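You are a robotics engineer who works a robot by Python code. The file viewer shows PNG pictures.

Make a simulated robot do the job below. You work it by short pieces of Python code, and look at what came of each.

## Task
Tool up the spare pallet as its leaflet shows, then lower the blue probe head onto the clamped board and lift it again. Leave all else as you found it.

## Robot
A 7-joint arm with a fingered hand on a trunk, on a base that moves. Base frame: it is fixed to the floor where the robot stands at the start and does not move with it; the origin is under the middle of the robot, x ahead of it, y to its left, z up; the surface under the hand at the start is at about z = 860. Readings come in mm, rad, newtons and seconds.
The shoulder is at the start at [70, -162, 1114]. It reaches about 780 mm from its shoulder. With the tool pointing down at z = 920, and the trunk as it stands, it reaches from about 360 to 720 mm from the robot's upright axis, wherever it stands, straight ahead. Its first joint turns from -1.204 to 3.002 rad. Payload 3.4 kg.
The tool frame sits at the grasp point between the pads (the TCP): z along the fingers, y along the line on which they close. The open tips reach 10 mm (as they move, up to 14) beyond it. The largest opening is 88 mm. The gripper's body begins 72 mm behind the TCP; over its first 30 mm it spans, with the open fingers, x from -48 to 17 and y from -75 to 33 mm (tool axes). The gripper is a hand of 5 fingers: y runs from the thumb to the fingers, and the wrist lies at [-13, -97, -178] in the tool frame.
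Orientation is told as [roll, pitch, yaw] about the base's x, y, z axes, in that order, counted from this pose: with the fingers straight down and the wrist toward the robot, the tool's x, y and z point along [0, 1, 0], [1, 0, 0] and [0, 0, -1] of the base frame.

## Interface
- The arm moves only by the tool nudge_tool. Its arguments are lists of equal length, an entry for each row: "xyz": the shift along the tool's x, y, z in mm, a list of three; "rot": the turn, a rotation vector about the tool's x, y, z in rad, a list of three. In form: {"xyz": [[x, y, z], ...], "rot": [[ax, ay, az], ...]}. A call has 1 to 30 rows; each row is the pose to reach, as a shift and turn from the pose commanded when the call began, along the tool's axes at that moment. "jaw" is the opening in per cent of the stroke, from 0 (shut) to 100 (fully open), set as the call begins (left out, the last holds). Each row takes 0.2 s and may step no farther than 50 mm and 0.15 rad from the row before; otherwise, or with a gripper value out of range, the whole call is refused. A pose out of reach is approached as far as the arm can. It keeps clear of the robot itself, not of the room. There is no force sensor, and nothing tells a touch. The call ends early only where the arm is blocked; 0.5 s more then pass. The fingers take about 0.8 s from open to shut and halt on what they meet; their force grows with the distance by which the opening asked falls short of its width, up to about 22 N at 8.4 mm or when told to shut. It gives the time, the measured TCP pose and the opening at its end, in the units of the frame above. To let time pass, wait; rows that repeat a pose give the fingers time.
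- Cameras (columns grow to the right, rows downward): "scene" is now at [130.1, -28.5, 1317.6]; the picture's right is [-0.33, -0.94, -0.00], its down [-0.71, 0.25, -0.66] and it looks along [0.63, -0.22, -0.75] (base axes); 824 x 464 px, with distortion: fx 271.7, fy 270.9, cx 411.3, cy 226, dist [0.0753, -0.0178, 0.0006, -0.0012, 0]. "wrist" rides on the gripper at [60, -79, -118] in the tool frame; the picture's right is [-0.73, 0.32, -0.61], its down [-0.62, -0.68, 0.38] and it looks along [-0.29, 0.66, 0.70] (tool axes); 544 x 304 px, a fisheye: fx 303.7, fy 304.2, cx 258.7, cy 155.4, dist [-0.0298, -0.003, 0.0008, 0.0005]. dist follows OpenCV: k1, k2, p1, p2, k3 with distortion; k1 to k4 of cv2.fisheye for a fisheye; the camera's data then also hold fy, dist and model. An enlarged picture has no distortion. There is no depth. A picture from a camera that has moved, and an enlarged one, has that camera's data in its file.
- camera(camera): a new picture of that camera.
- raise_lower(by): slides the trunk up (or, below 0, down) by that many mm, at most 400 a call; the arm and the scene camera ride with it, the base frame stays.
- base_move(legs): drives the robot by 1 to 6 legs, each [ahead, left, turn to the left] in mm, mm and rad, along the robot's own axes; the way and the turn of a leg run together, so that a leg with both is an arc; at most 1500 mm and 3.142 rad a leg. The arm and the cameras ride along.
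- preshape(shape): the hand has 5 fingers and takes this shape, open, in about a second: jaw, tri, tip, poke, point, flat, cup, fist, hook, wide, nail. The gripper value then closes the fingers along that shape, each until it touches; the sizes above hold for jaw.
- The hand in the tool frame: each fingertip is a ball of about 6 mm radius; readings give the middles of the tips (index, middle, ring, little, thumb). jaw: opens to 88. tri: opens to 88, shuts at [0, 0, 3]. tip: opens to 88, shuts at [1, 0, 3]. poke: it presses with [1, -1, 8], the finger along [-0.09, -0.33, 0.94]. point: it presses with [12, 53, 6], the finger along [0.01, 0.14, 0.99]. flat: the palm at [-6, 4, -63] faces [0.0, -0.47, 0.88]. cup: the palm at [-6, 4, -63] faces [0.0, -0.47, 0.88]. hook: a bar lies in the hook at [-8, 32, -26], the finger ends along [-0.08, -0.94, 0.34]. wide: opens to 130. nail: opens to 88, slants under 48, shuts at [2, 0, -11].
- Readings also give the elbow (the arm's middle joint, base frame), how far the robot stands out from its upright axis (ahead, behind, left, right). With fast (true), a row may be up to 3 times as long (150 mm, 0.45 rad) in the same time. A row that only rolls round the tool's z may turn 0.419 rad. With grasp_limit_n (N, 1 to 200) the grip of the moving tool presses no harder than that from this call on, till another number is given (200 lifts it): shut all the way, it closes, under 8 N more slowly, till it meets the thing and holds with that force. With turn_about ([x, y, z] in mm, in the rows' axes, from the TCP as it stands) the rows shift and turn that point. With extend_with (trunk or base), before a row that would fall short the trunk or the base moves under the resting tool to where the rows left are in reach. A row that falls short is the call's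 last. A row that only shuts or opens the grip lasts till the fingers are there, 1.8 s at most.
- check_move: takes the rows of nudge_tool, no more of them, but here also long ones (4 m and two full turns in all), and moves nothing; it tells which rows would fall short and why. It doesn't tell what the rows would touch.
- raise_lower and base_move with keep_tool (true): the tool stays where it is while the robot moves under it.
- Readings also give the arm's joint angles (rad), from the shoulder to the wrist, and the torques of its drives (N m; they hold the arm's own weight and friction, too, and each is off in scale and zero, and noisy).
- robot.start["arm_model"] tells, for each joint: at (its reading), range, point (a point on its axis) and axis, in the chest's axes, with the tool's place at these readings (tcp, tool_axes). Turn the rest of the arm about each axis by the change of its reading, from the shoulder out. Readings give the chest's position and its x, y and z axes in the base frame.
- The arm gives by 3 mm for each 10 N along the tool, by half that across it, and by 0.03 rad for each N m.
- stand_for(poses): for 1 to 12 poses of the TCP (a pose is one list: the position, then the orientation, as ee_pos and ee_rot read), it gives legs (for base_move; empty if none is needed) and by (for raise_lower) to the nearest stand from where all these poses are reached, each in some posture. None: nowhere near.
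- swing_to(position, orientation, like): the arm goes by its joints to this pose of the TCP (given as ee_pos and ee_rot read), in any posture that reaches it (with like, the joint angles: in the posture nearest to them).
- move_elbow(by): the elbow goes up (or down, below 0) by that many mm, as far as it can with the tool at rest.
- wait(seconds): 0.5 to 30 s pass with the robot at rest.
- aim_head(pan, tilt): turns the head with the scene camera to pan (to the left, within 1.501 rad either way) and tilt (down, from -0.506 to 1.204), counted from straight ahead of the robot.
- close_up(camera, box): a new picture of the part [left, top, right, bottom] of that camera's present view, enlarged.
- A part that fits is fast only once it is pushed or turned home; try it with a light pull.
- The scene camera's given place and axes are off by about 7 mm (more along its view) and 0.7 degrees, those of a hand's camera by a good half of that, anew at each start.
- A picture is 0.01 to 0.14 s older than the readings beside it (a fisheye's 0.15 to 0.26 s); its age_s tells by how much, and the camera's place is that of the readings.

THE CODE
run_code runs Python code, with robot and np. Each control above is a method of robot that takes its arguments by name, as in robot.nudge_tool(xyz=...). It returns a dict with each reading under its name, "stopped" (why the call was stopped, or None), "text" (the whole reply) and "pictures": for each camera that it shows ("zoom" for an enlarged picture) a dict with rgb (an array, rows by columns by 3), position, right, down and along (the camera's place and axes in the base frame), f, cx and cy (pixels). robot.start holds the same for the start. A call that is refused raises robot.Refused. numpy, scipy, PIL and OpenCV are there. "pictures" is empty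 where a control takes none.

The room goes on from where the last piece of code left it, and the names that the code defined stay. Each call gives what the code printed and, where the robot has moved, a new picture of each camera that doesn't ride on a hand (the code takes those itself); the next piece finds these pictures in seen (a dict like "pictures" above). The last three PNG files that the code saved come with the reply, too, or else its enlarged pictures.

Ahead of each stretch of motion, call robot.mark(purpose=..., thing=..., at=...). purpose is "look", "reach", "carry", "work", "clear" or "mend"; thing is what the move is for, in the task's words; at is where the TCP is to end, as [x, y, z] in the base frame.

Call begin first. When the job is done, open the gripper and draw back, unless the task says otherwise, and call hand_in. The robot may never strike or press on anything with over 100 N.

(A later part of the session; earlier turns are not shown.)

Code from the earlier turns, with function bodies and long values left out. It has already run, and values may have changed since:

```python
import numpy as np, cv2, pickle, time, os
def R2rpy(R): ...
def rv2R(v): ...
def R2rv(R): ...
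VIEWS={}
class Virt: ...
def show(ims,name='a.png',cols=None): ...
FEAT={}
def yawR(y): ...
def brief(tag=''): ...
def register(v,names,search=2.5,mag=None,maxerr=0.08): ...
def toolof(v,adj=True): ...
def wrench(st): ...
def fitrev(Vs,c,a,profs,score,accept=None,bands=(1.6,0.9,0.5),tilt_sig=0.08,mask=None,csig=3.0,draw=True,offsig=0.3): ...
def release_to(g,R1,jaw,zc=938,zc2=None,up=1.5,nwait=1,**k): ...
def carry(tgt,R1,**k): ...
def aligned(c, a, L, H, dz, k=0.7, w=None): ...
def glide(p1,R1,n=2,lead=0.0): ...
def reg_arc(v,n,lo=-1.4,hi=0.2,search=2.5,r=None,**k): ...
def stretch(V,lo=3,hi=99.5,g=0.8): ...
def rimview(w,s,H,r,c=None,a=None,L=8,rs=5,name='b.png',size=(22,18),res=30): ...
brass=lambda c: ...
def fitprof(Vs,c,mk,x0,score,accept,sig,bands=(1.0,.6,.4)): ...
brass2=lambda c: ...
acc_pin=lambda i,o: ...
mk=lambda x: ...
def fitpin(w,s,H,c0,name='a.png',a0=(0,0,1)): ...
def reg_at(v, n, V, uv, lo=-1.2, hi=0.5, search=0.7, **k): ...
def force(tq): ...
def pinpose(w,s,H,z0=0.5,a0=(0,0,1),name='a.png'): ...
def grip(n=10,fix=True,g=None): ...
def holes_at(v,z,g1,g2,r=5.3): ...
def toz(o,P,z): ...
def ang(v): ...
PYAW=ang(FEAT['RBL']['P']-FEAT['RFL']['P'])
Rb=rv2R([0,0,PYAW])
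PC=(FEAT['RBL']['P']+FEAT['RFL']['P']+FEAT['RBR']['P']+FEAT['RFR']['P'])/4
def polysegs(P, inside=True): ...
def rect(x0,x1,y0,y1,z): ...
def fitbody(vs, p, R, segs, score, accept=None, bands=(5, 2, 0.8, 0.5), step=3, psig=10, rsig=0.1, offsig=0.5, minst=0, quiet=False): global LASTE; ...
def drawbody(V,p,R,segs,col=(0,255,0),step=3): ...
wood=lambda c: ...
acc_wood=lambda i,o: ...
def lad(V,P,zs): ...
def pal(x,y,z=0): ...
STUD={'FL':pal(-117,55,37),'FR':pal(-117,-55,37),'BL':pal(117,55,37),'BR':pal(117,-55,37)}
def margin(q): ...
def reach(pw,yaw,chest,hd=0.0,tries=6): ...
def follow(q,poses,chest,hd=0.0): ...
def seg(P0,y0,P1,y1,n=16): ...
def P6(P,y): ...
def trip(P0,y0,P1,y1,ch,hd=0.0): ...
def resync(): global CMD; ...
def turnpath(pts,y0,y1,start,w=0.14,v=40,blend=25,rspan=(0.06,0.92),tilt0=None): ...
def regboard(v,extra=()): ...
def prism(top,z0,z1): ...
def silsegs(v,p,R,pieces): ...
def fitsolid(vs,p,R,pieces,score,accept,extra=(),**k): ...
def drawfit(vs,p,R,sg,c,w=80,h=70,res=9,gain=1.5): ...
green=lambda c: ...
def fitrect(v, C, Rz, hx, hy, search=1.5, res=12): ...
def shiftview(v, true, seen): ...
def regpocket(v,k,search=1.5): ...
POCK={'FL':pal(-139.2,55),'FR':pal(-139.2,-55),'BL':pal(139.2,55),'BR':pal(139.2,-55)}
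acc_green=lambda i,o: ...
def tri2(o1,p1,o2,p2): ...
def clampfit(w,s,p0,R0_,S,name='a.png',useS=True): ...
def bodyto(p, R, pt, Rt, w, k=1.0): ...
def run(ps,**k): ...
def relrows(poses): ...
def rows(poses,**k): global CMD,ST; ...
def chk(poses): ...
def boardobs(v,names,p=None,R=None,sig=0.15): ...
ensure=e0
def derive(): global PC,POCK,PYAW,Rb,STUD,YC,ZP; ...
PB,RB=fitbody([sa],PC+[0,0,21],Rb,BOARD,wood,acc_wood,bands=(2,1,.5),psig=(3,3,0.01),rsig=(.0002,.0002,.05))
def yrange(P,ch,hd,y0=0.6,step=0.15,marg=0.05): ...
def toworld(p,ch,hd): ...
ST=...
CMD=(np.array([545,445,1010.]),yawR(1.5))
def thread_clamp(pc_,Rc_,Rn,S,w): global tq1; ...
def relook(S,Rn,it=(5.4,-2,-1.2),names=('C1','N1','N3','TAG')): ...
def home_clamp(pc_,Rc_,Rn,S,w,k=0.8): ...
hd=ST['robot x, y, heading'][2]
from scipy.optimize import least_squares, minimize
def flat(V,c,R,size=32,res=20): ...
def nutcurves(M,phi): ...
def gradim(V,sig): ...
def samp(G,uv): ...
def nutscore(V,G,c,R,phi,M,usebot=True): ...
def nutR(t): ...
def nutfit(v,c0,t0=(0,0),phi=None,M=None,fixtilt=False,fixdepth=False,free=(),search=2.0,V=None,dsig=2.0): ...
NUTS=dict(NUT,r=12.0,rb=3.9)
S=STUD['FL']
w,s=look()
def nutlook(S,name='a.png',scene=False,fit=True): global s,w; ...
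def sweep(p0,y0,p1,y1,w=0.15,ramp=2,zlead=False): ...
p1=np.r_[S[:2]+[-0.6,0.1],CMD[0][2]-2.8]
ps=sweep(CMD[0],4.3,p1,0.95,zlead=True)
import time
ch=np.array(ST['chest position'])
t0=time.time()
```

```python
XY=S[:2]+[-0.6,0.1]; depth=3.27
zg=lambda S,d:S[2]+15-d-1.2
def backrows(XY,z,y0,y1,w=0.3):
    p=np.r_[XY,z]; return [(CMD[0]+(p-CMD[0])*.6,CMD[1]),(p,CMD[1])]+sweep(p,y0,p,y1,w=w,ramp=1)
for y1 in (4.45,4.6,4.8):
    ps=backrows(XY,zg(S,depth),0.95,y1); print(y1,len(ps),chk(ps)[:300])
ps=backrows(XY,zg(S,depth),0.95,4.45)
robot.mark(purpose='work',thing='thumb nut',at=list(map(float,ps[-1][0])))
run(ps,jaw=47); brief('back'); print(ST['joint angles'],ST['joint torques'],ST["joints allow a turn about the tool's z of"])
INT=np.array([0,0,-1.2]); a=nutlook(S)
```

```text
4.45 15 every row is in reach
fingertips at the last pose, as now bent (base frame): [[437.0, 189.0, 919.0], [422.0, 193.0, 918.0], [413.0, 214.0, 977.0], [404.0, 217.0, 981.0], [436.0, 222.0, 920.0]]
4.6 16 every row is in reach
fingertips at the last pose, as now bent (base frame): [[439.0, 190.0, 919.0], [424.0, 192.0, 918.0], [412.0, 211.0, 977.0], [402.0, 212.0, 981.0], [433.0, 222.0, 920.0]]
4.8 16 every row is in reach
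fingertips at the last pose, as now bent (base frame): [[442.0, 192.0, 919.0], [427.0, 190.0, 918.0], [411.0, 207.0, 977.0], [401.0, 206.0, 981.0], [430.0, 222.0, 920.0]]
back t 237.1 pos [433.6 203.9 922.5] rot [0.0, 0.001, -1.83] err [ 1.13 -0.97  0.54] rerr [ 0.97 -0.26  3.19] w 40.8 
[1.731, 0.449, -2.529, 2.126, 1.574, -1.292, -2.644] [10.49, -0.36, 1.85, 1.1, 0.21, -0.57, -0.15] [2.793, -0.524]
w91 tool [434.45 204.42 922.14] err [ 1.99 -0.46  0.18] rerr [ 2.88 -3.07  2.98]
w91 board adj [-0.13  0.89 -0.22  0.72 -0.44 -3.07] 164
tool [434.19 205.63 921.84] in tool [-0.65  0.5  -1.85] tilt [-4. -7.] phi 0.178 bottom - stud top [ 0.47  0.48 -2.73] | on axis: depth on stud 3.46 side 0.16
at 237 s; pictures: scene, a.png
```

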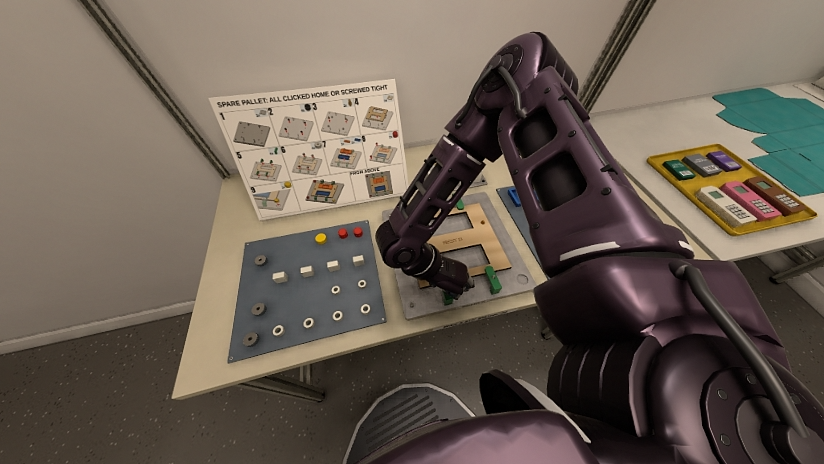

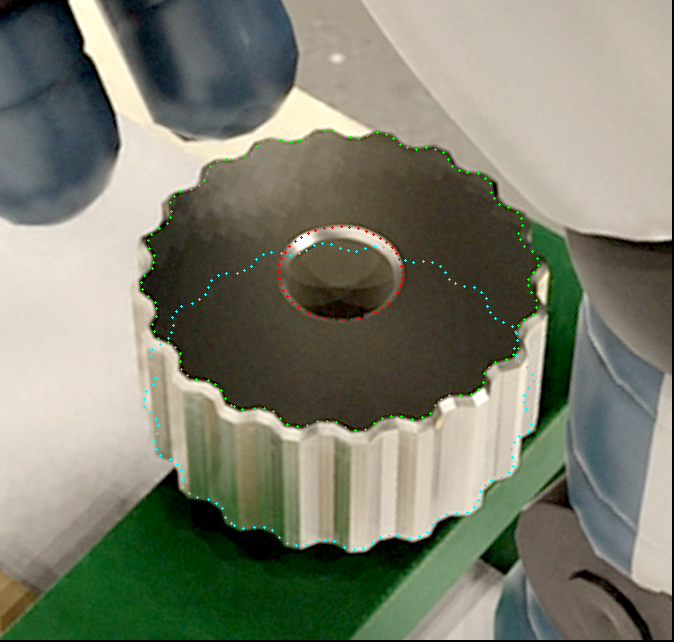

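```python
def curyaw(ref):
    y=R2rpy(CMD[1])[2]; return y+2*np.pi*round((ref-y)/(2*np.pi))
def stroke(XY,y0,y1,dz,n=12,w=0.17):
    rows([CMD],jaw=0,grasp_limit_n=n); tq=np.array(ST['joint torques'])
    p1=np.r_[XY,CMD[0][2]-dz]; run(sweep(CMD[0],y0,p1,y1,w=w)); brief('stroke'); print('  tq',ST['joint torques'],ST['fingertips'][:2],ST['fingertips'][4],ST["joints allow a turn about the tool's z of"])
stroke(XY,4.45,0.6,1.8)
a=nutlook(S,scene=True)
```

```text
stroke t 244.1 pos [433.  205.1 921.3] rot [0.004, -0.003, 0.596] err [0.53 0.23 1.14] rerr [ 4.99 -0.23 -3.99] w 18.8 
  tq [3.12, 4.45, 1.98, 2.56, -0.32, -0.58, -0.25] [[8.7, 14.4, 3.3], [-7.2, 15.3, 3.2]] [0.7, -16.9, 1.9] [0.175, -0.524]
w92 tool [433.62 204.7  920.77] err [ 1.16 -0.17  0.62] rerr [ 6.06 -3.49 -4.68]
w92 board adj [-1.83 -0.1   0.82 -0.58 -1.94  3.48] 70
tool [432.04 204.88 921.79] in tool [-0.47  0.32 -1.65] tilt [ -0. -21.] phi 0.112 bottom - stud top [-0.18 -0.12 -2.99] | on axis: depth on stud 3.56 side 0.11
stereo: bottom - stud top [-0.67  0.03 -2.94] miss 0.35 angle 23 phi 0.125 [9. 1.]
at 244 s; pictures: scene, a.png
```

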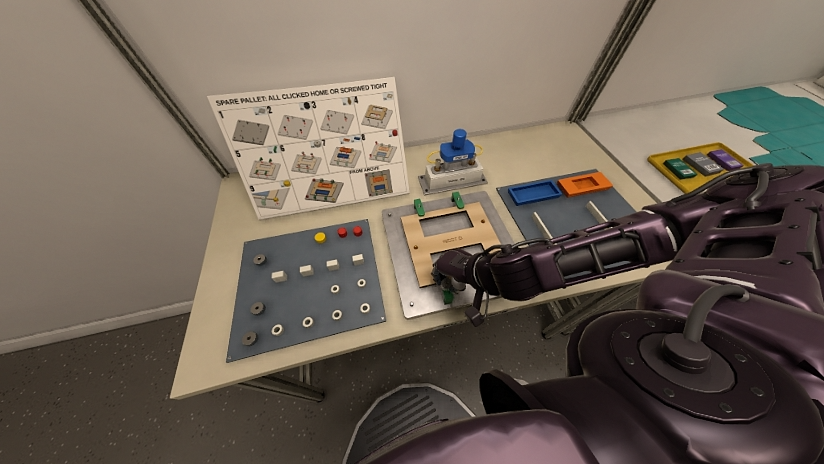

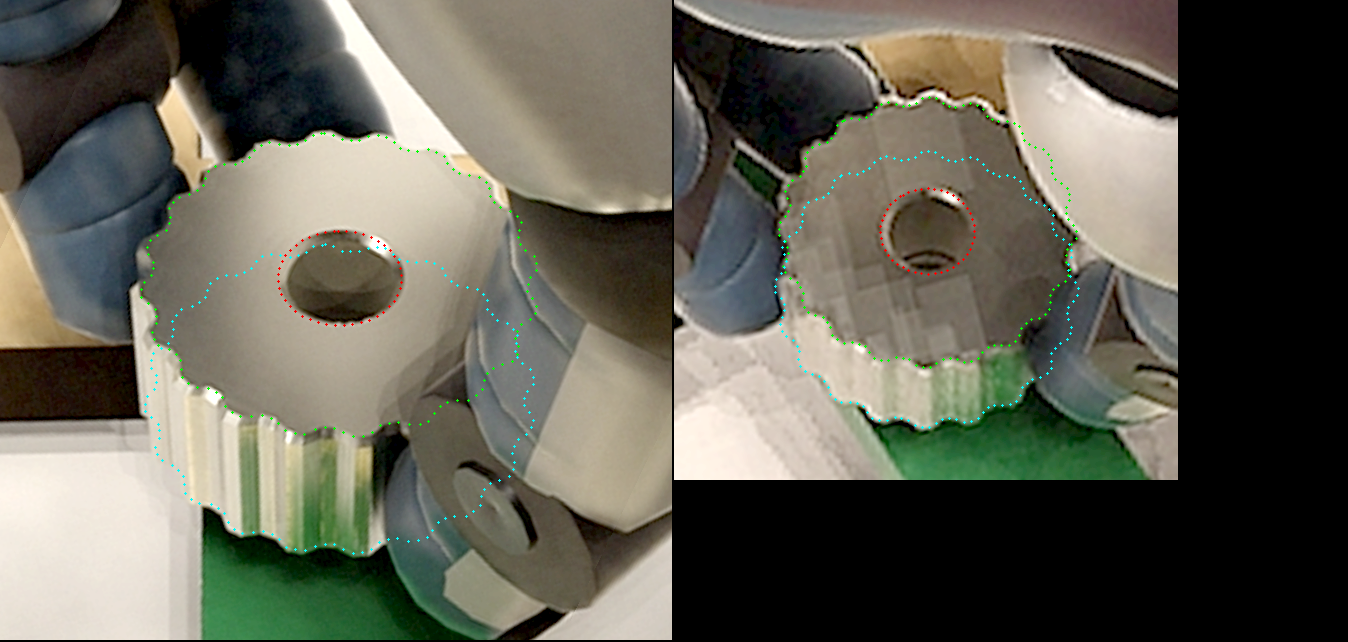

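```python
def onaxis(a,S):
    c=a['c']; d=(c-a['o'])/np.linalg.norm(c-a['o']); k=((S-c)[:2]@d[:2])/(d[:2]@d[:2]); c2=c+k*d
    return S[2]-(c2[2]-15),np.linalg.norm((c2-S)[:2])
register(s,['N2','N3','N4','TAG'])
for k in ('s90','s92'):
    v=VIEWS[k]; b=nutfit(v,S+[0,0,12],M=NUTS,fixdepth=True,fixtilt=True); print(k,onaxis(b,S),b['phi'],v['adj'],len(v['tiles']))
Vs=[]
for k in ('s90','s92'):
    V=stretch(Virt(VIEWS[k],S+[-8,0,0],50,64,12)); Vs.append(V)
    V.circ(S+[0,0,12],3.85,(255,0,0),N=24)
    for x in range(0,V.im.shape[0],48): V.im[x,::4]=(0,255,255)
show(Vs,'a.png')
```

```text
s92 adj [ 0.04  0.03  0.08  0.26 -0.37 -0.04] res {'N2': 0.06, 'N3': 0.02, 'N4': 0.1}
s90 (np.float64(4.19012271086865), np.float64(0.24746580394630543)) 0.20483475969112805 [0. 0. 0. 0. 0. 0.] 1
s92 (np.float64(4.144069963402217), np.float64(0.0011947597515263358)) 0.10826102363958716 [ 0.04  0.03  0.08  0.   -0.   -0.  ] 4
at 244 s; pictures: a.png
```

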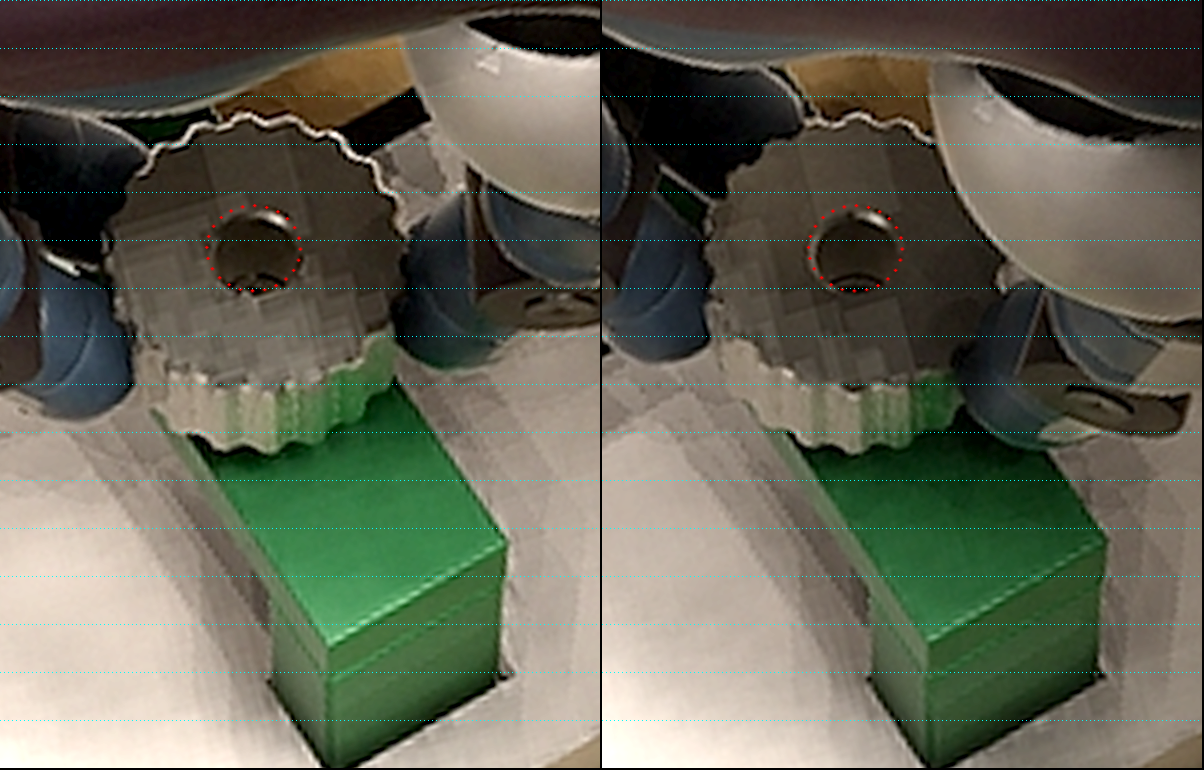

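```python
tq0=np.array(ST['joint torques']); z0=CMD[0][2]
robot.mark(purpose='work',thing='thumb nut',at=list(map(float,CMD[0]+[0,0,3.5])))
rows([(CMD[0]+[0,0,1.8],CMD[1]),(CMD[0]+[0,0,3.5],CMD[1])]); brief('pull'); print(force(tq0),ST['joint torques'])
a=nutlook(S,scene=True)
b=nutfit(s,S+[0,0,12],M=NUTS,fixdepth=True,fixtilt=True); print(onaxis(b,S),b['phi'])
P=FEAT['N1']['P']-[0,0,15]; ensure(s,[P],20); show([stretch(Virt(s,P,50,50,10))],'b.png')
```

```text
pull t 244.8 pos [432.2 204.1 921.7] rot [0.002, -0.001, 0.596] err [-0.27 -0.77 -1.96] rerr [ 2.22  0.3  -4.  ] w 18.2 
[1.65 2.02 3.61] [4.63, 3.73, 3.35, 3.59, -0.77, 0.03, -0.16]
w93 tool [432.96 204.87 921.69] err [ 0.49 -0.   -1.97] rerr [ 2.16 -0.39 -4.35]
w93 board adj [-1.15  0.09  0.39 -0.52 -0.42 -0.94] 81
tool [431.85 204.81 922.12] in tool [-0.33  0.12 -1.44] tilt [-11. -13.] phi 0.105 bottom - stud top [-0.73 -0.34 -2.87] | on axis: depth on stud 3.94 side 0.17
stereo: bottom - stud top [-0.56 -0.07 -3.38] miss 0.24 angle 22 phi 0.125 [17.  3.]
(np.float64(4.815463313654732), np.float64(0.2047873338570594)) 0.1165666844931728
at 245 s; pictures: scene, a.png, b.png
```

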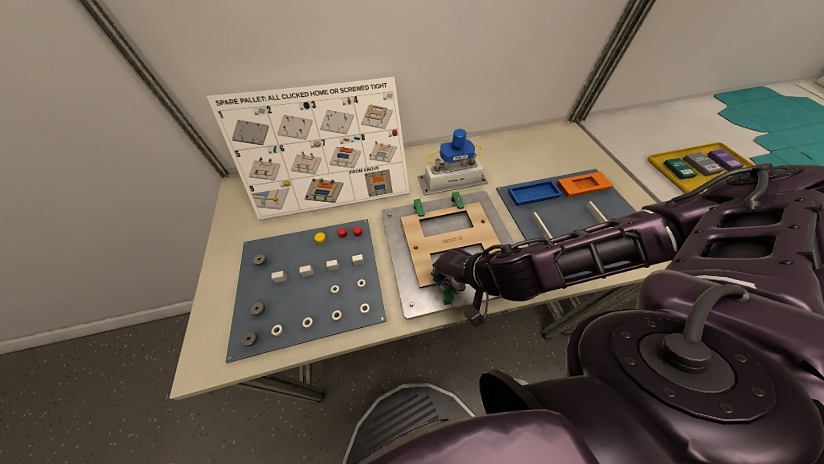

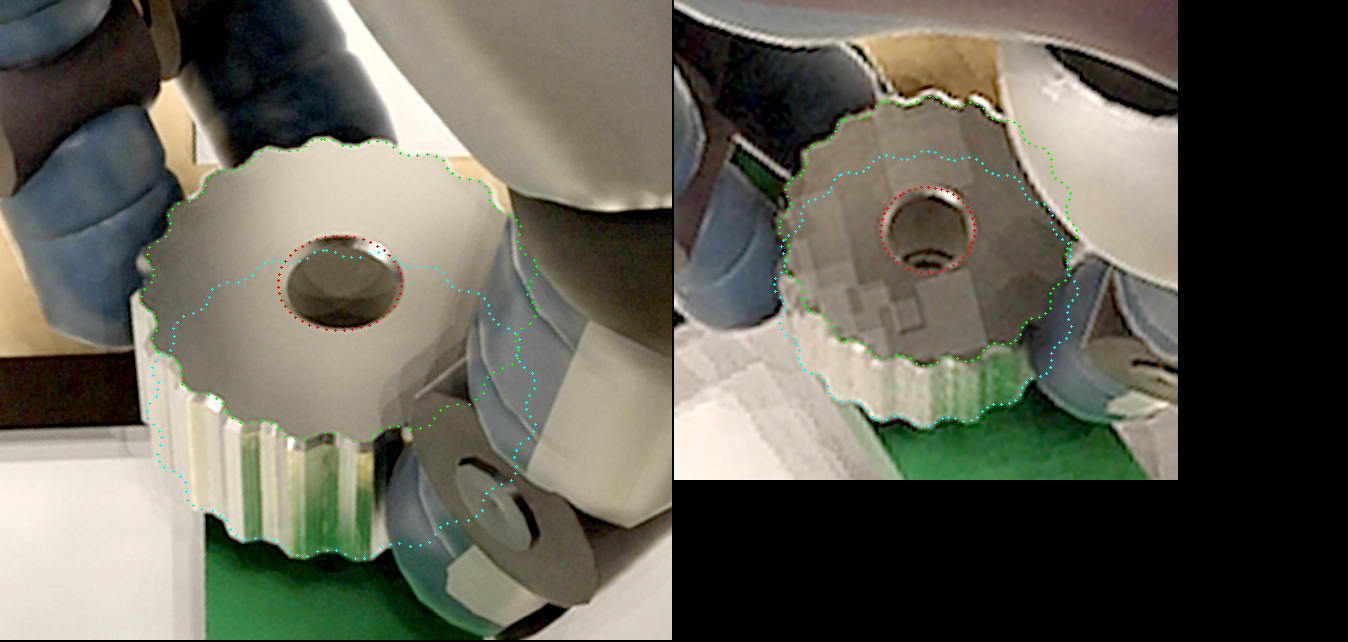

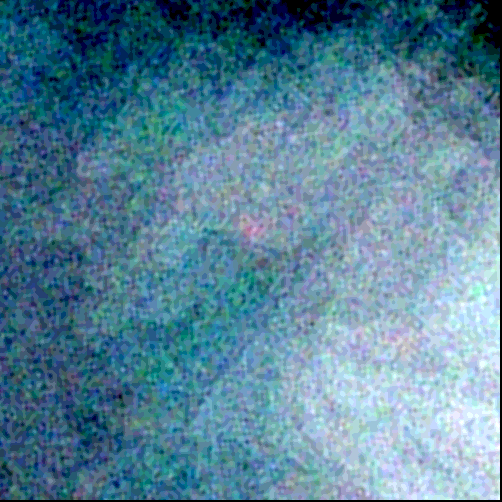

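```python
depth=4.0
ps=backrows(XY,zg(S,depth),0.6,4.75)
robot.mark(purpose='work',thing='thumb nut',at=list(map(float,ps[-1][0])))
run(ps,jaw=47); brief('back'); print(ST['joint angles'],ST['joint torques'],ST["joints allow a turn about the tool's z of"])
a=nutlook(S)
```

```text
back t 248.8 pos [432.  205.6 921.2] rot [-0.003, 0.003, -1.529] err [-0.47  0.73 -0.03] rerr [2.88 3.12 4.19] w 41.8 
[1.735, 0.394, -2.571, 2.215, 1.395, -1.319, -2.719] [9.87, -1.02, 1.77, 1.25, 0.19, -0.63, -0.17] [3.142, -0.175]
w94 tool [431.2  204.95 921.17] err [-1.26  0.07 -0.06] rerr [2.92 6.07 3.8 ]
w94 board adj [ 2.55 -0.9   0.81  1.05 -1.19 -5.99] 175
tool [433.41 204.52 921.83] in tool [-0.31 -0.56 -0.96] tilt [-9. -3.] phi 0.118 bottom - stud top [ 0.06  0.16 -3.64] | on axis: depth on stud 3.93 side 0.14
at 249 s; pictures: scene, a.png
```

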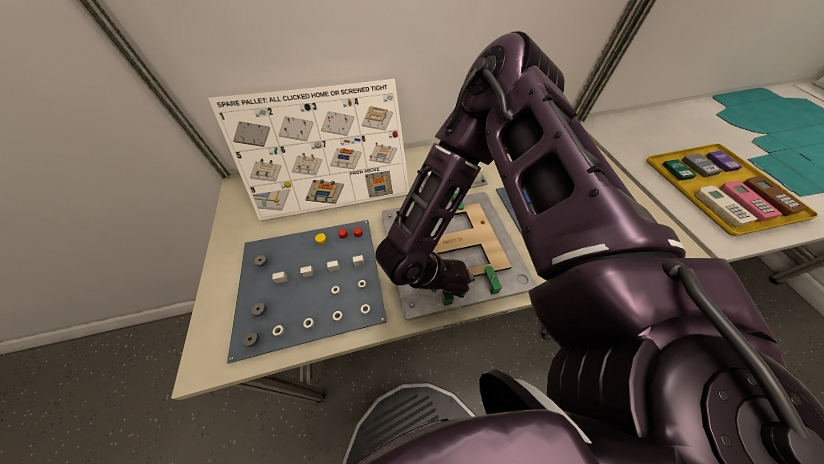

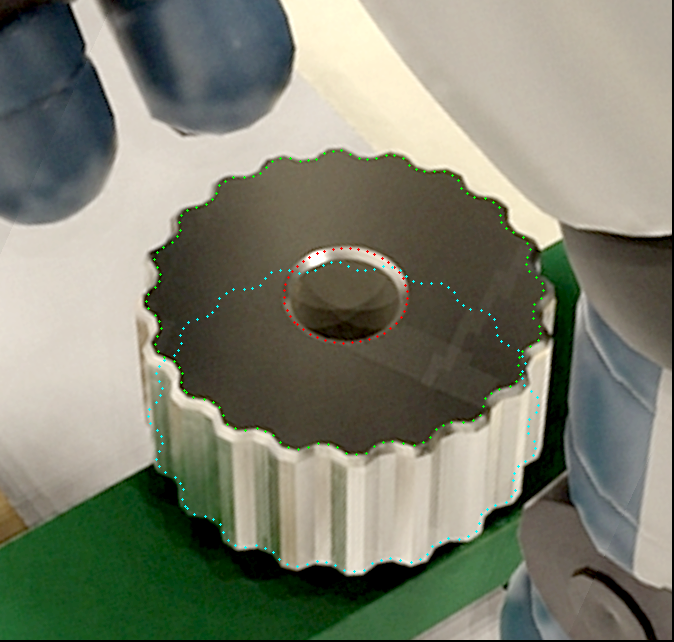

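```python
def wrapphi(x): return (x+np.pi/20)%(np.pi/10)-np.pi/20
def cycle(S,XY,ya,yb,depth,phi,yn=None,n=12,name='a.png'):
    yn=ya if yn is None else yn; adv=(ya-yb)/(2*np.pi)
    stroke(XY,ya,yb,adv,n=n)
    run(backrows(XY,zg(S,depth+adv),yb,yn),jaw=47)
    a=nutlook(S,name); print('  >> advance %.2f (expected %.2f), lag of the flutes %.3f'%(a['depth']-depth,adv,wrapphi(a['phi']-(phi-(ya-yb)))))
    return a
for i in range(3):
    a=cycle(S,XY,4.75,0.55,a['depth'],a['phi'])
```

```text
stroke t 256.0 pos [431.9 205.5 920.7] rot [-0.001, -0.004, 0.548] err [-0.57  0.63  0.14] rerr [ 1.23 -3.93 -2.  ] w 18.9 
  tq [3.42, 4.56, 2.0, 3.44, -0.18, -0.35, -0.2] [[8.8, 15.3, 4.9], [-7.9, 14.8, 3.1]] [0.9, -15.7, 2.0] [0.175, -0.524]
w95 tool [432.59 205.69 920.09] err [ 0.12  0.81 -0.54] rerr [ 4.73  3.73 -3.55]
w95 board adj [ 1.28 -0.93  1.38  0.41  0.45  1.49] 180
tool [433.93 204.72 921.46] in tool [-0.62 -0.69 -1.01] tilt [-3. -2.] phi 0.053 bottom - stud top [ 0.26  0.57 -3.96] | on axis: depth on stud 4.69 side 0.13
  >> advance 0.76 (expected 0.67), lag of the flutes 0.052
stroke t 268.4 pos [431.1 204.5 920.8] rot [0.004, 0.001, 0.548] err [-1.37 -0.37  0.84] rerr [ 2.89  2.94 -2.  ] w 19.2 
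  tq [2.68, 3.67, 1.56, 3.57, 0.03, -0.2, -0.18] [[6.9, 14.7, 3.1], [-7.0, 14.6, 2.9]] [0.0, -16.2, 1.8] [0.0, -0.524]
w96 tool [433.93 204.82 921.15] err [ 1.46 -0.06  1.29] rerr [0.41 0.49 0.84]
w96 board adj [ 0.24 -0.82 -0.37  1.19 -0.32 -1.32] 176
tool [434.11 204.21 920.67] in tool [-0.88 -1.04 -0.88] tilt [-7. -5.] phi 0.274 bottom - stud top [ 0.2   0.33 -4.88] | on axis: depth on stud 5.39 side 0.13
  >> advance 0.70 (expected 0.67), lag of the flutes 0.022
stroke t 280.9 pos [433.5 206.  919.6] rot [0.002, -0.006, 0.554] err [1.03 1.13 0.4 ] rerr [ 4.85 -4.06  4.01] w 17.6 
  tq [3.61, 4.98, 2.65, 2.43, -0.55, -0.7, -0.28] [[8.1, 13.1, 4.5], [-8.2, 14.7, 3.4]] [0.7, -16.4, 2.1] [0.0, -0.524]
w97 tool [433.18 205.71 919.2 ] err [0.72 0.83 0.03] rerr [ 0.33 -0.55  6.14]
w97 board adj [ 1.34 -1.74  0.77  4.04  1.47 -7.81] 175
tool [433.71 204.89 919.73] in tool [-0.63 -0.5  -1.14] tilt [ -5. -12.] phi 0.250 bottom - stud top [ 0.19  0.52 -5.56] | on axis: depth on stud 6.15 side 0.32
  >> advance 0.76 (expected 0.67), lag of the flutes 0.092
at 286 s; pictures: scene, a.png
```

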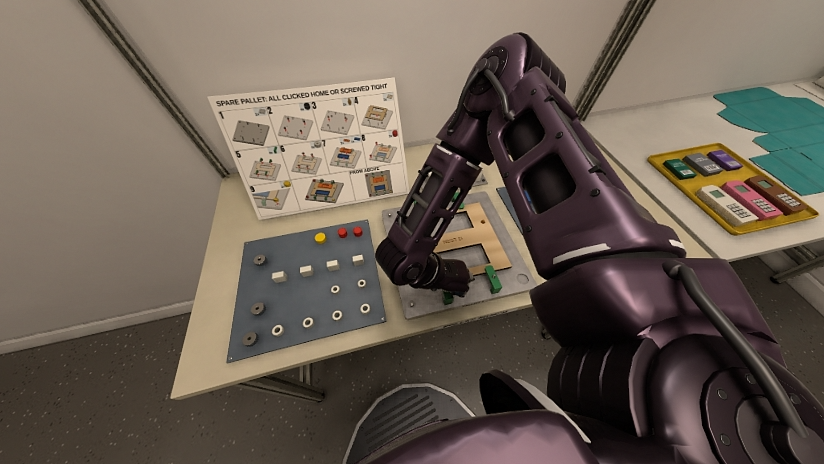

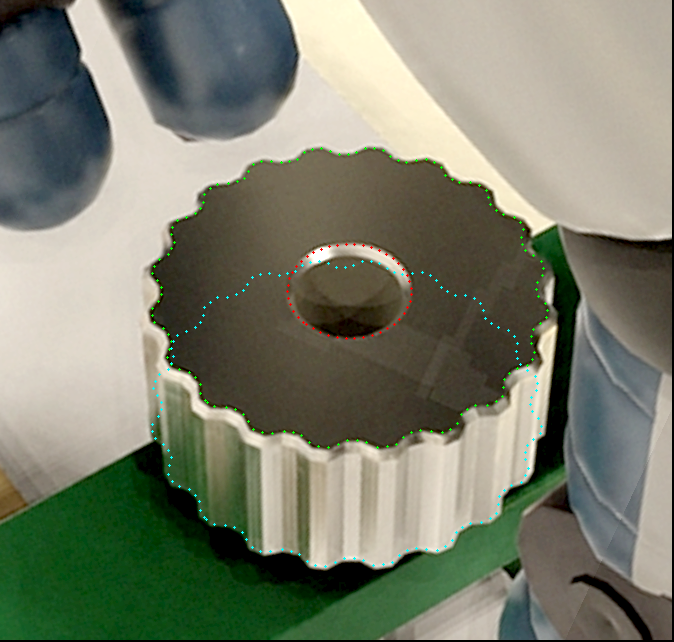

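```python
a=cycle(S,XY,4.75,0.55,a['depth'],a['phi'])
d0,phi0=a['depth'],a['phi']
stroke(XY,4.75,0.55,0.67)
a=nutlook(S,scene=True); print('lag',wrapphi(a['phi']-(phi0-4.2)))
```

```text
stroke t 293.6 pos [432.2 205.4 919.7] rot [0.008, 0.0, 0.554] err [-0.27  0.53  1.2 ] rerr [6.81 4.2  4.  ] w 16.8 
  tq [2.56, 4.59, 1.18, 2.92, -0.1, -0.17, -0.26] [[8.3, 13.6, 4.1], [-7.1, 15.1, 3.0]] [0.9, -16.8, 2.1] [0.0, -0.524]
w98 tool [432.76 205.27 917.79] err [ 0.29  0.4  -0.62] rerr [-0.5  -0.18  1.46]
w98 board adj [ 1.58 -1.09  1.05  2.3   2.39 -2.52] 173
tool [433.85 204.6  918.79] in tool [-0.79 -0.66 -1.11] tilt [-6. -8.] phi 0.185 bottom - stud top [ 0.08  0.36 -6.53] | on axis: depth on stud 6.95 side 0.27
  >> advance 0.80 (expected 0.67), lag of the flutes 0.051
stroke t 306.1 pos [430.1 210.  919.3] rot [0.01, -0.01, 0.555] err [-2.37  5.13  1.56] rerr [13.76 -3.26  5.05] w 5.7 
  tq [4.11, 8.4, 1.87, -0.63, -0.36, -2.57, -0.61] [[6.1, 2.1, 1.8], [-4.8, 13.4, 4.4]] [5.7, -3.6, 0.0] [0.175, -0.524]
w99 tool [430.44 210.77 919.87] err [-2.02  5.9   2.13] rerr [12.98 -5.32  6.31]
w99 board adj [-1.62  4.15  0.49  1.17  0.64 -4.8 ] 82
tool [428.71 214.58 920.28] in tool [-1.55  0.56 -2.32] tilt [ -20. -138.] phi 0.181 bottom - stud top [-1.01  8.45 -3.69] | on axis: depth on stud 7.58 side 8.65
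stereo: bottom - stud top [  5.68   8.37 -13.58] miss 0.27 angle 21 phi 0.185 [ 8. 15.]
lag 0.11248180880431935
at 306 s; pictures: scene, a.png
```

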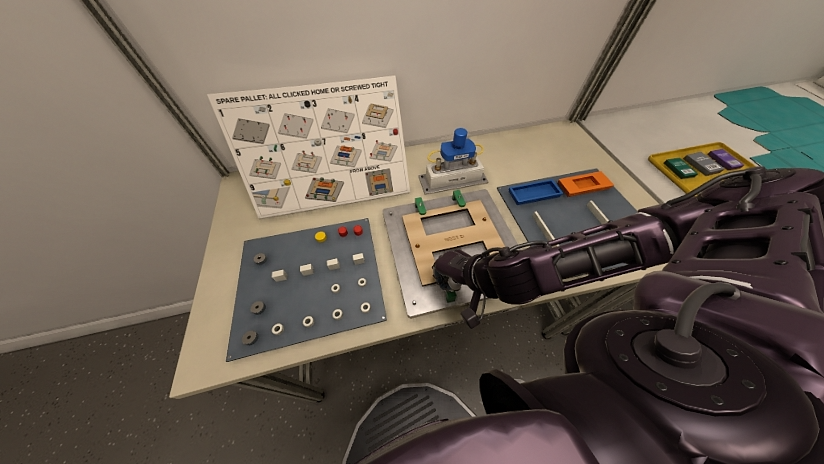

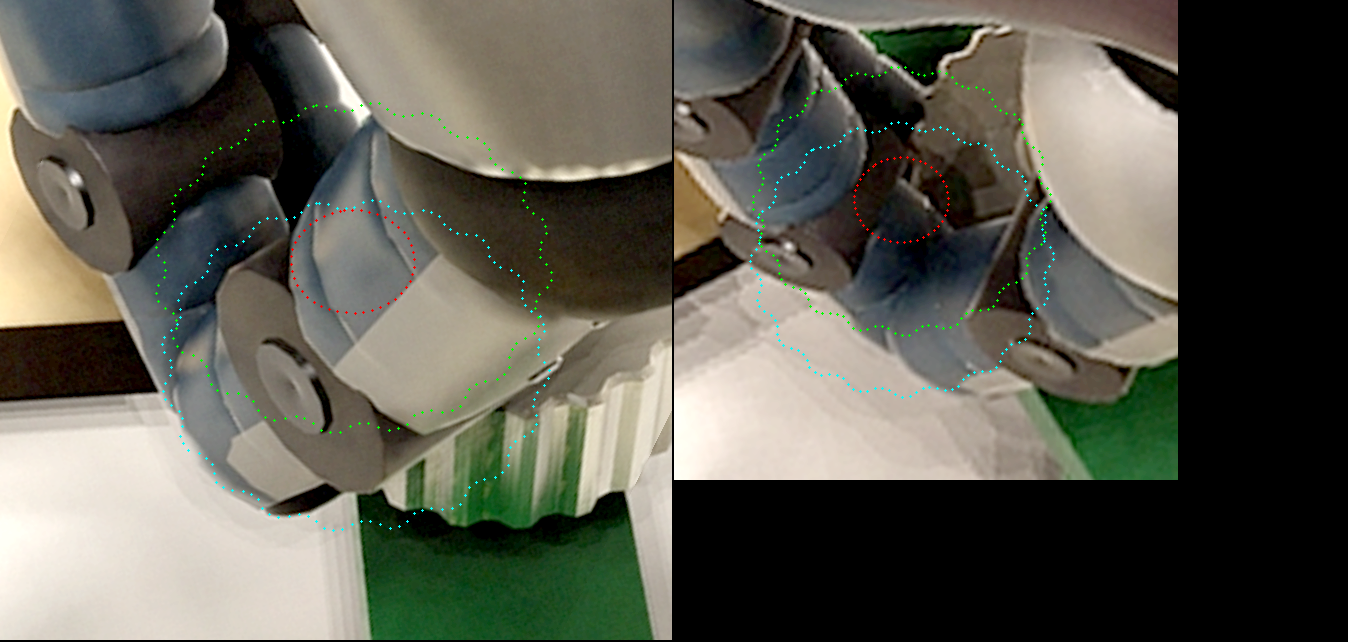

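```python
print(force(np.array([2.9,4.4,1.6,3.1,-0.15,-0.3,-0.22])))
pt,Rt=toolof(w); print('nut in tool',Rt.T@(S+[0,0,7.5]-pt),ST['fingertips'], ST['robot x, y, heading'],ST['chest position'])
ensure(w,[S+[0,0,5]],30,4)
show([stretch(Virt(w,S+[0,0,5],80,70,8)),stretch(Virt(s,S+[0,0,5],80,70,8))],'a.png')
```

```text
[  2.02 -10.52   0.74]
nut in tool [-10.65  -1.44   1.24] [[6.1, 2.1, 1.8], [-4.8, 13.4, 4.4], [-21.8, -3.7, -54.7], [-31.2, -5.3, -59.2], [5.7, -3.6, 0.0]] [81.8, 319.8, 0.251] [82.8, 322.2, 1269.5]
at 306 s; pictures: a.png
```

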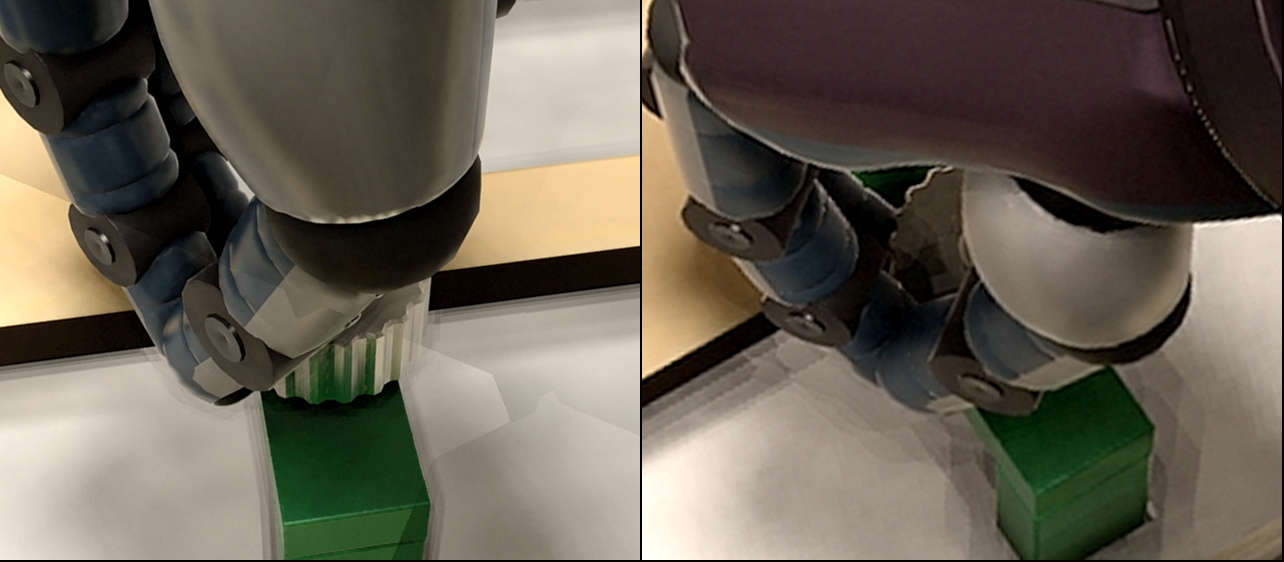

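```python
c=CMD[0]; Rc=CMD[1]; p=np.r_[XY,zg(S,7.5)]
ps=[(c+Rc@[8,0,0],Rc),(c+Rc@[10,0,0],Rc),(c+Rc@[6,0,0],yawR(0.62)),(p+Rc@[2,0,0],yawR(0.76)),(p,yawR(0.9)),(p,yawR(1.05)),(p,yawR(1.2)),(p,yawR(1.3))]
robot.mark(purpose='mend',thing='thumb nut',at=list(map(float,p)))
run(ps,jaw=47); brief('open'); print(ST['fingertips'],ST['joint torques'])
a=nutlook(S,scene=True)
```

```text
open t 308.0 pos [432.5 205.2 919.1] rot [0.0, -0.002, 1.302] err [0.03 0.33 1.37] rerr [ 1.93 -0.53  2.  ] w 41.4 
[[8.3, 27.6, 3.7], [-7.5, 26.9, 2.3], [-21.2, -4.7, -46.3], [-31.5, -7.1, -52.8], [-0.7, -27.3, 1.8]] [4.83, 1.35, 2.98, 2.43, 0.01, 0.24, -0.19]
w100 tool [431.93 204.74 917.02] err [-0.53 -0.13 -0.71] rerr [ 3.79 -1.73 -0.5 ]
w100 board adj [-2.82  1.98  0.8   0.12 -0.55 -0.03] 29
tool [429.18 206.73 917.88] in tool [-3.75 -2.6  -1.14] tilt [ 34. -52.] phi 0.126 bottom - stud top [-0.18 -1.06 -7.39] | on axis: depth on stud 9.41 side 0.62
stereo: bottom - stud top [-1.68 -3.09 -4.76] miss 1.95 angle 38 phi 0.050 [126. -69.]
at 308 s; pictures: scene, a.png
```

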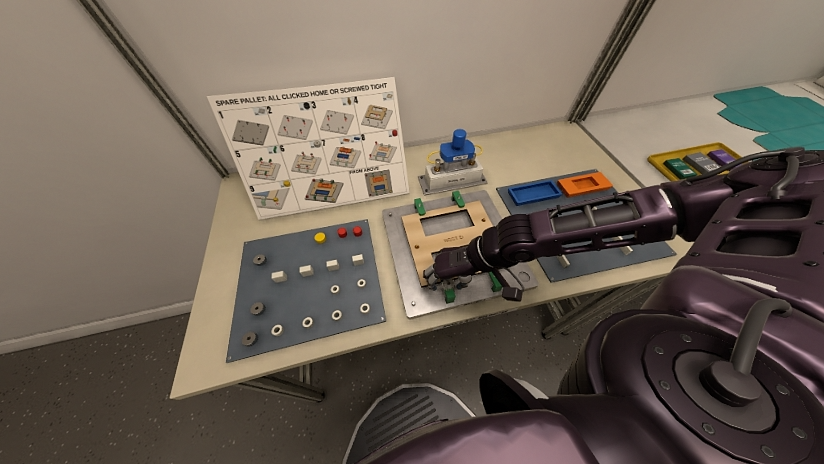

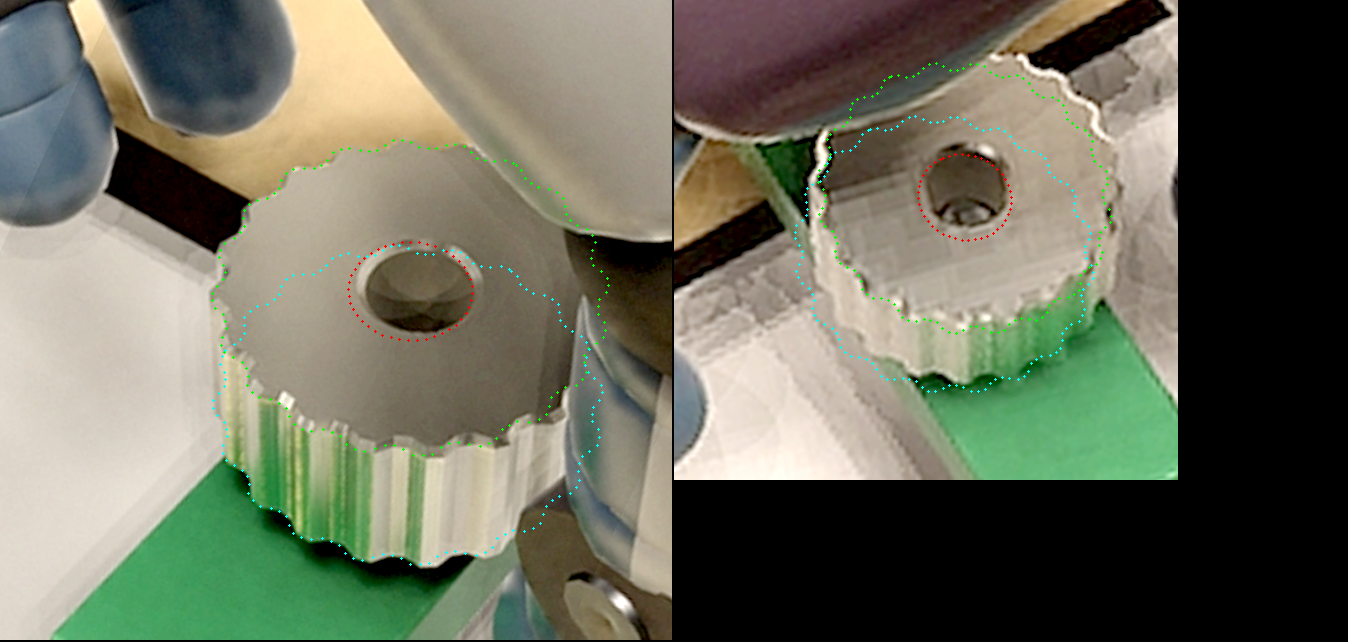

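```python
register(s,['N2','N3','N4'])
pts=[STUD['BL'],STUD['BR'],FEAT['TAG']['P'],STUD['FL']+[0,0,7],pal(-135,130,0),pal(130,130,0)]
Vs=[]
for v in (VIEWS['s92'],s):
  for P_ in pts[:4]:
    if v is s: ensure(v,[P_],18)
    V=stretch(Virt(v,P_,36,36,9)); V.circ(P_,2 if P_[2]>900 else 13.25,(255,0,0),N=16); Vs.append(V)
show(Vs,'a.png',4)
```

```text
s100 adj [ 0.06  0.02  0.09  0.25 -0.46 -0.15] res {'N2': 0.06, 'N3': 0.05, 'N4': 0.13}
at 308 s; pictures: a.png
```

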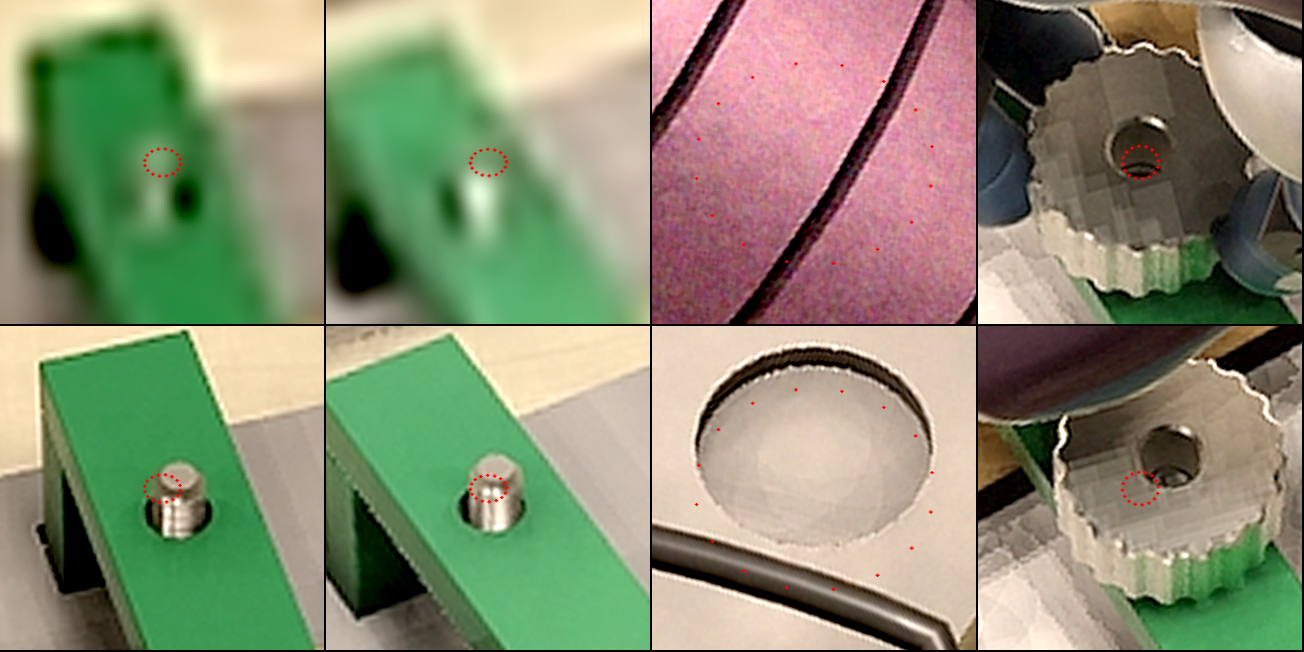

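```python
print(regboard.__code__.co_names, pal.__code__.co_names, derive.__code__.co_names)
print([k for k in FEAT], PB, R2rv(RB), PC, PYAW, GF if 'GF' in globals() else None, GB if 'GB' in globals() else None)
def circfit(v,P0,r,search=5,res=16,arc=None,size=None):
    # horizontal circle of known radius and height, by edge strength
    ensure(v,[P0],r+search+2,6 if v['cam']=='scene' else 4); sz=size or 2*(r+search)+4
    V=Virt(v,P0,sz,sz,res,1.5); th=np.linspace(0,2*np.pi,120,endpoint=False); C=np.c_[np.cos(th),np.sin(th),0*th]
    def sc(G,c,rr):
        uv=V.pix(c+C*rr); t=np.roll(uv,-1,0)-np.roll(uv,1,0); t/=np.linalg.norm(t,axis=1)[:,None]
        return np.tanh(np.linalg.norm(samp(G[0],uv)*t[:,1:2]-samp(G[1],uv)*t[:,0:1],axis=1)/.6).mean()
    G=gradim(V,.3*res); g=np.arange(-search,search+.01,.3)
    _,dx,dy=max((sc(G,P0+[x,y,0],r),x,y) for x in g for y in g); G=gradim(V,.14*res)
    x=minimize(lambda u:-sc(G,P0+[dx+u[0],dy+u[1],0],r),[0,0],method='Nelder-Mead',options=dict(initial_simplex=[[0,0],[.15,0],[0,.15]],xatol=.005)); c=P0+[dx+x.x[0],dy+x.x[1],0]
    stretch(V); V.circ(c,r,(255,0,0),N=24); return c,-x.fun,V
old={'BL':STUD['BL'],'BR':STUD['BR'],'TAG':FEAT['TAG']['P']}; new={}; Vs=[]
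for n,P_,r_,off,sr in [('BL',old['BL'],2.0,[2.8,-1,0],1.2),('BR',old['BR'],2.0,[3.4,-1,0],1.2),('TAG',old['TAG'],13.25,[3,-3,0],4)]:
    c,q,V=circfit(s,P_+off,r_,sr,res=24 if r_<5 else 12,size=14 if r_<5 else None); new[n]=c; Vs.append(V); print(n,c-P_,q)
b=nutfit(s,S+[2,-3,7.5],M=NUTS,fixdepth=True,fixtilt=True); d=(b['c']-b['o']); c=b['o']+d*((S[2]+7.5-b['o'][2])/d[2]); print('FL',c-S); Vs.append(b['V'])
show(Vs,'a.png',2)
```

```text
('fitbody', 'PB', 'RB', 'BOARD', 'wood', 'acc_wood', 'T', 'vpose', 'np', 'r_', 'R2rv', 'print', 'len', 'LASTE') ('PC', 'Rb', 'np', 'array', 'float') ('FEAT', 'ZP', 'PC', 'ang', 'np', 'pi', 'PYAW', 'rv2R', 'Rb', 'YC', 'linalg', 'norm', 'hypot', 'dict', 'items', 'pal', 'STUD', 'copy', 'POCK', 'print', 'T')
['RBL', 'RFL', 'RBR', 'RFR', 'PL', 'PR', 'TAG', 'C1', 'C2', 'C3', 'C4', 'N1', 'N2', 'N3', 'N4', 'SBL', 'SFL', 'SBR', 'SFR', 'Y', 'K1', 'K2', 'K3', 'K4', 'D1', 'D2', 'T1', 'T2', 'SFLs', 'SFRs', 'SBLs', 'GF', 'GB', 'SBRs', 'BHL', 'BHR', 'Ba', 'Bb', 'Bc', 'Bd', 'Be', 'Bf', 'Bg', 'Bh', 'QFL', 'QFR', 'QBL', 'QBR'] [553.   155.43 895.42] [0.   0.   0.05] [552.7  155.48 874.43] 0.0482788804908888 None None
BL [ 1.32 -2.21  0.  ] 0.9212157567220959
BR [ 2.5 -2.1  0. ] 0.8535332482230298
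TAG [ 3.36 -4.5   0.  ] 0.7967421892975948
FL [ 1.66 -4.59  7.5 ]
at 308 s; pictures: a.png
```

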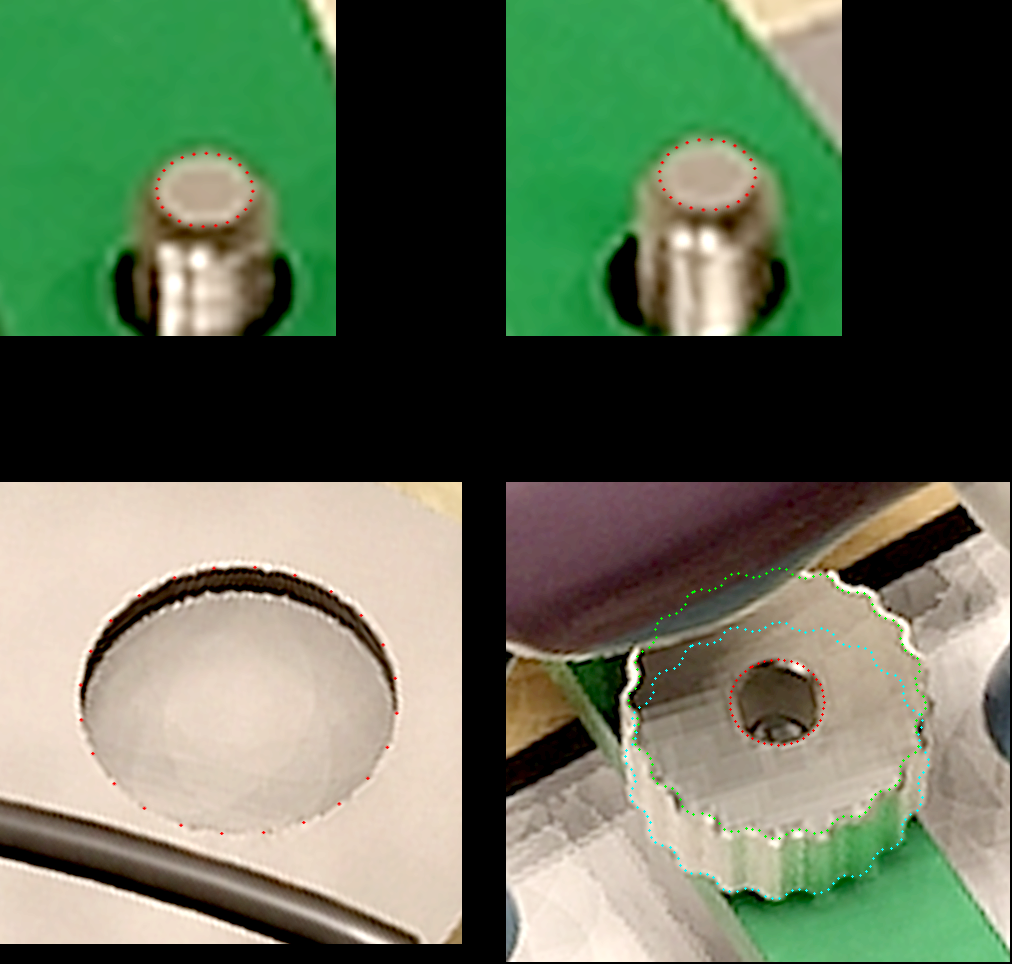

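```python
def movepallet(d,th):
    global PC,PYAW,Rb,PB,RB
    Q=rv2R([0,0,th]); c0=np.array(PC,float).copy(); f=lambda p:c0+np.r_[d[:2],0]+Q@(np.array(p,float)-c0)
    for D in (STUD,POCK):
        for k in D: D[k]=f(D[k])
    for k,F in FEAT.items():
        if F.get('grp')=='pallet' and 'P' in F: F['P']=f(F['P'])
    PB=f(PB); RB=Q@RB; PC=f(PC); PYAW+=th; Rb=Q@Rb; print('pallet now',PC,PYAW)
def rigid(old,new):
    A=[];B=[]
    for k in new:
        r=old[k]-PC; A+=[[1,0,-r[1]],[0,1,r[0]]]; B+=list((new[k]-old[k])[:2])
    x=np.linalg.lstsq(np.array(A),np.array(B),rcond=None)[0]; print('shift',x[:2],'turn %.4f'%x[2],'res',(np.array(A)@x-B).round(2)); return x
print({k:F.get('grp') for k,F in FEAT.items()})
x=rigid(old,new); movepallet(x[:2],x[2]); S=STUD['FL']; print(S)
w['adj']=np.zeros(6); regboard(w); pt,Rt=toolof(w); print(pt)
a=nutfit(w,S+[0,0,7.5],fixdepth=True,fixtilt=True,search=3); print(onaxis(a,S),a['phi'],Rt.T@(a['c']-pt))
b=nutfit(s,S+[0,0,7.5],M=NUTS,fixdepth=True,fixtilt=True); print(onaxis(b,S),b['phi'])
p,miss,t,an=tri2(a['o'],a['c'],b['o'],b['c']); print(p-[0,0,15]-S,miss,an)
show([a['V'],b['V']],'a.png')
```

```text
{'RBL': 'pallet', 'RFL': 'pallet', 'RBR': 'pallet', 'RFR': 'pallet', 'PL': 'pallet', 'PR': 'pallet', 'TAG': 'pallet', 'C1': 'tray', 'C2': 'tray', 'C3': 'tray', 'C4': 'tray', 'N1': 'tray', 'N2': 'tray', 'N3': 'tray', 'N4': 'tray', 'SBL': 'tray', 'SFL': 'tray', 'SBR': 'tray', 'SFR': 'tray', 'Y': 'tray', 'K1': 'tray', 'K2': 'tray', 'K3': 'tray', 'K4': 'tray', 'D1': 'tray', 'D2': 'tray', 'T1': 'tray', 'T2': 'tray', 'SFLs': 'pallet', 'SFRs': 'pallet', 'SBLs': 'pallet', 'GF': 'pallet', 'GB': 'pallet', 'SBRs': 'pallet', 'BHL': 'board', 'BHR': 'board', 'Ba': 'board', 'Bb': 'board', 'Bc': 'board', 'Bd': 'board', 'Be': 'board', 'Bf': 'board', 'Bg':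 'board', 'Bh': 'board', 'QFL': 'pallet', 'QFR': 'pallet', 'QBL': 'pallet', 'QBR': 'pallet'}
shift [ 1.98 -3.32] turn 0.0101 res [ 0.04  0.04 -0.03 -0.02 -0.02 -0.03]
pallet now [554.68 152.16 874.43] 0.05837309286593617
[434.55 200.24 911.43]
w100 board adj [-1.11  0.79  0.74  0.1  -0.39 -0.1 ] 26
[430.87 205.54 917.79]
(np.float64(6.510389099806844), np.float64(1.4530503961168582)) 0.12978624757904433 [-4.1  -2.84 -1.55]
(np.float64(7.085797901726892), np.float64(0.031623497902765176)) 0.11669823215513347
[-1.08  0.56 -5.51] 0.8962044948042088 37.556496304468645
at 308 s; pictures: a.png
```

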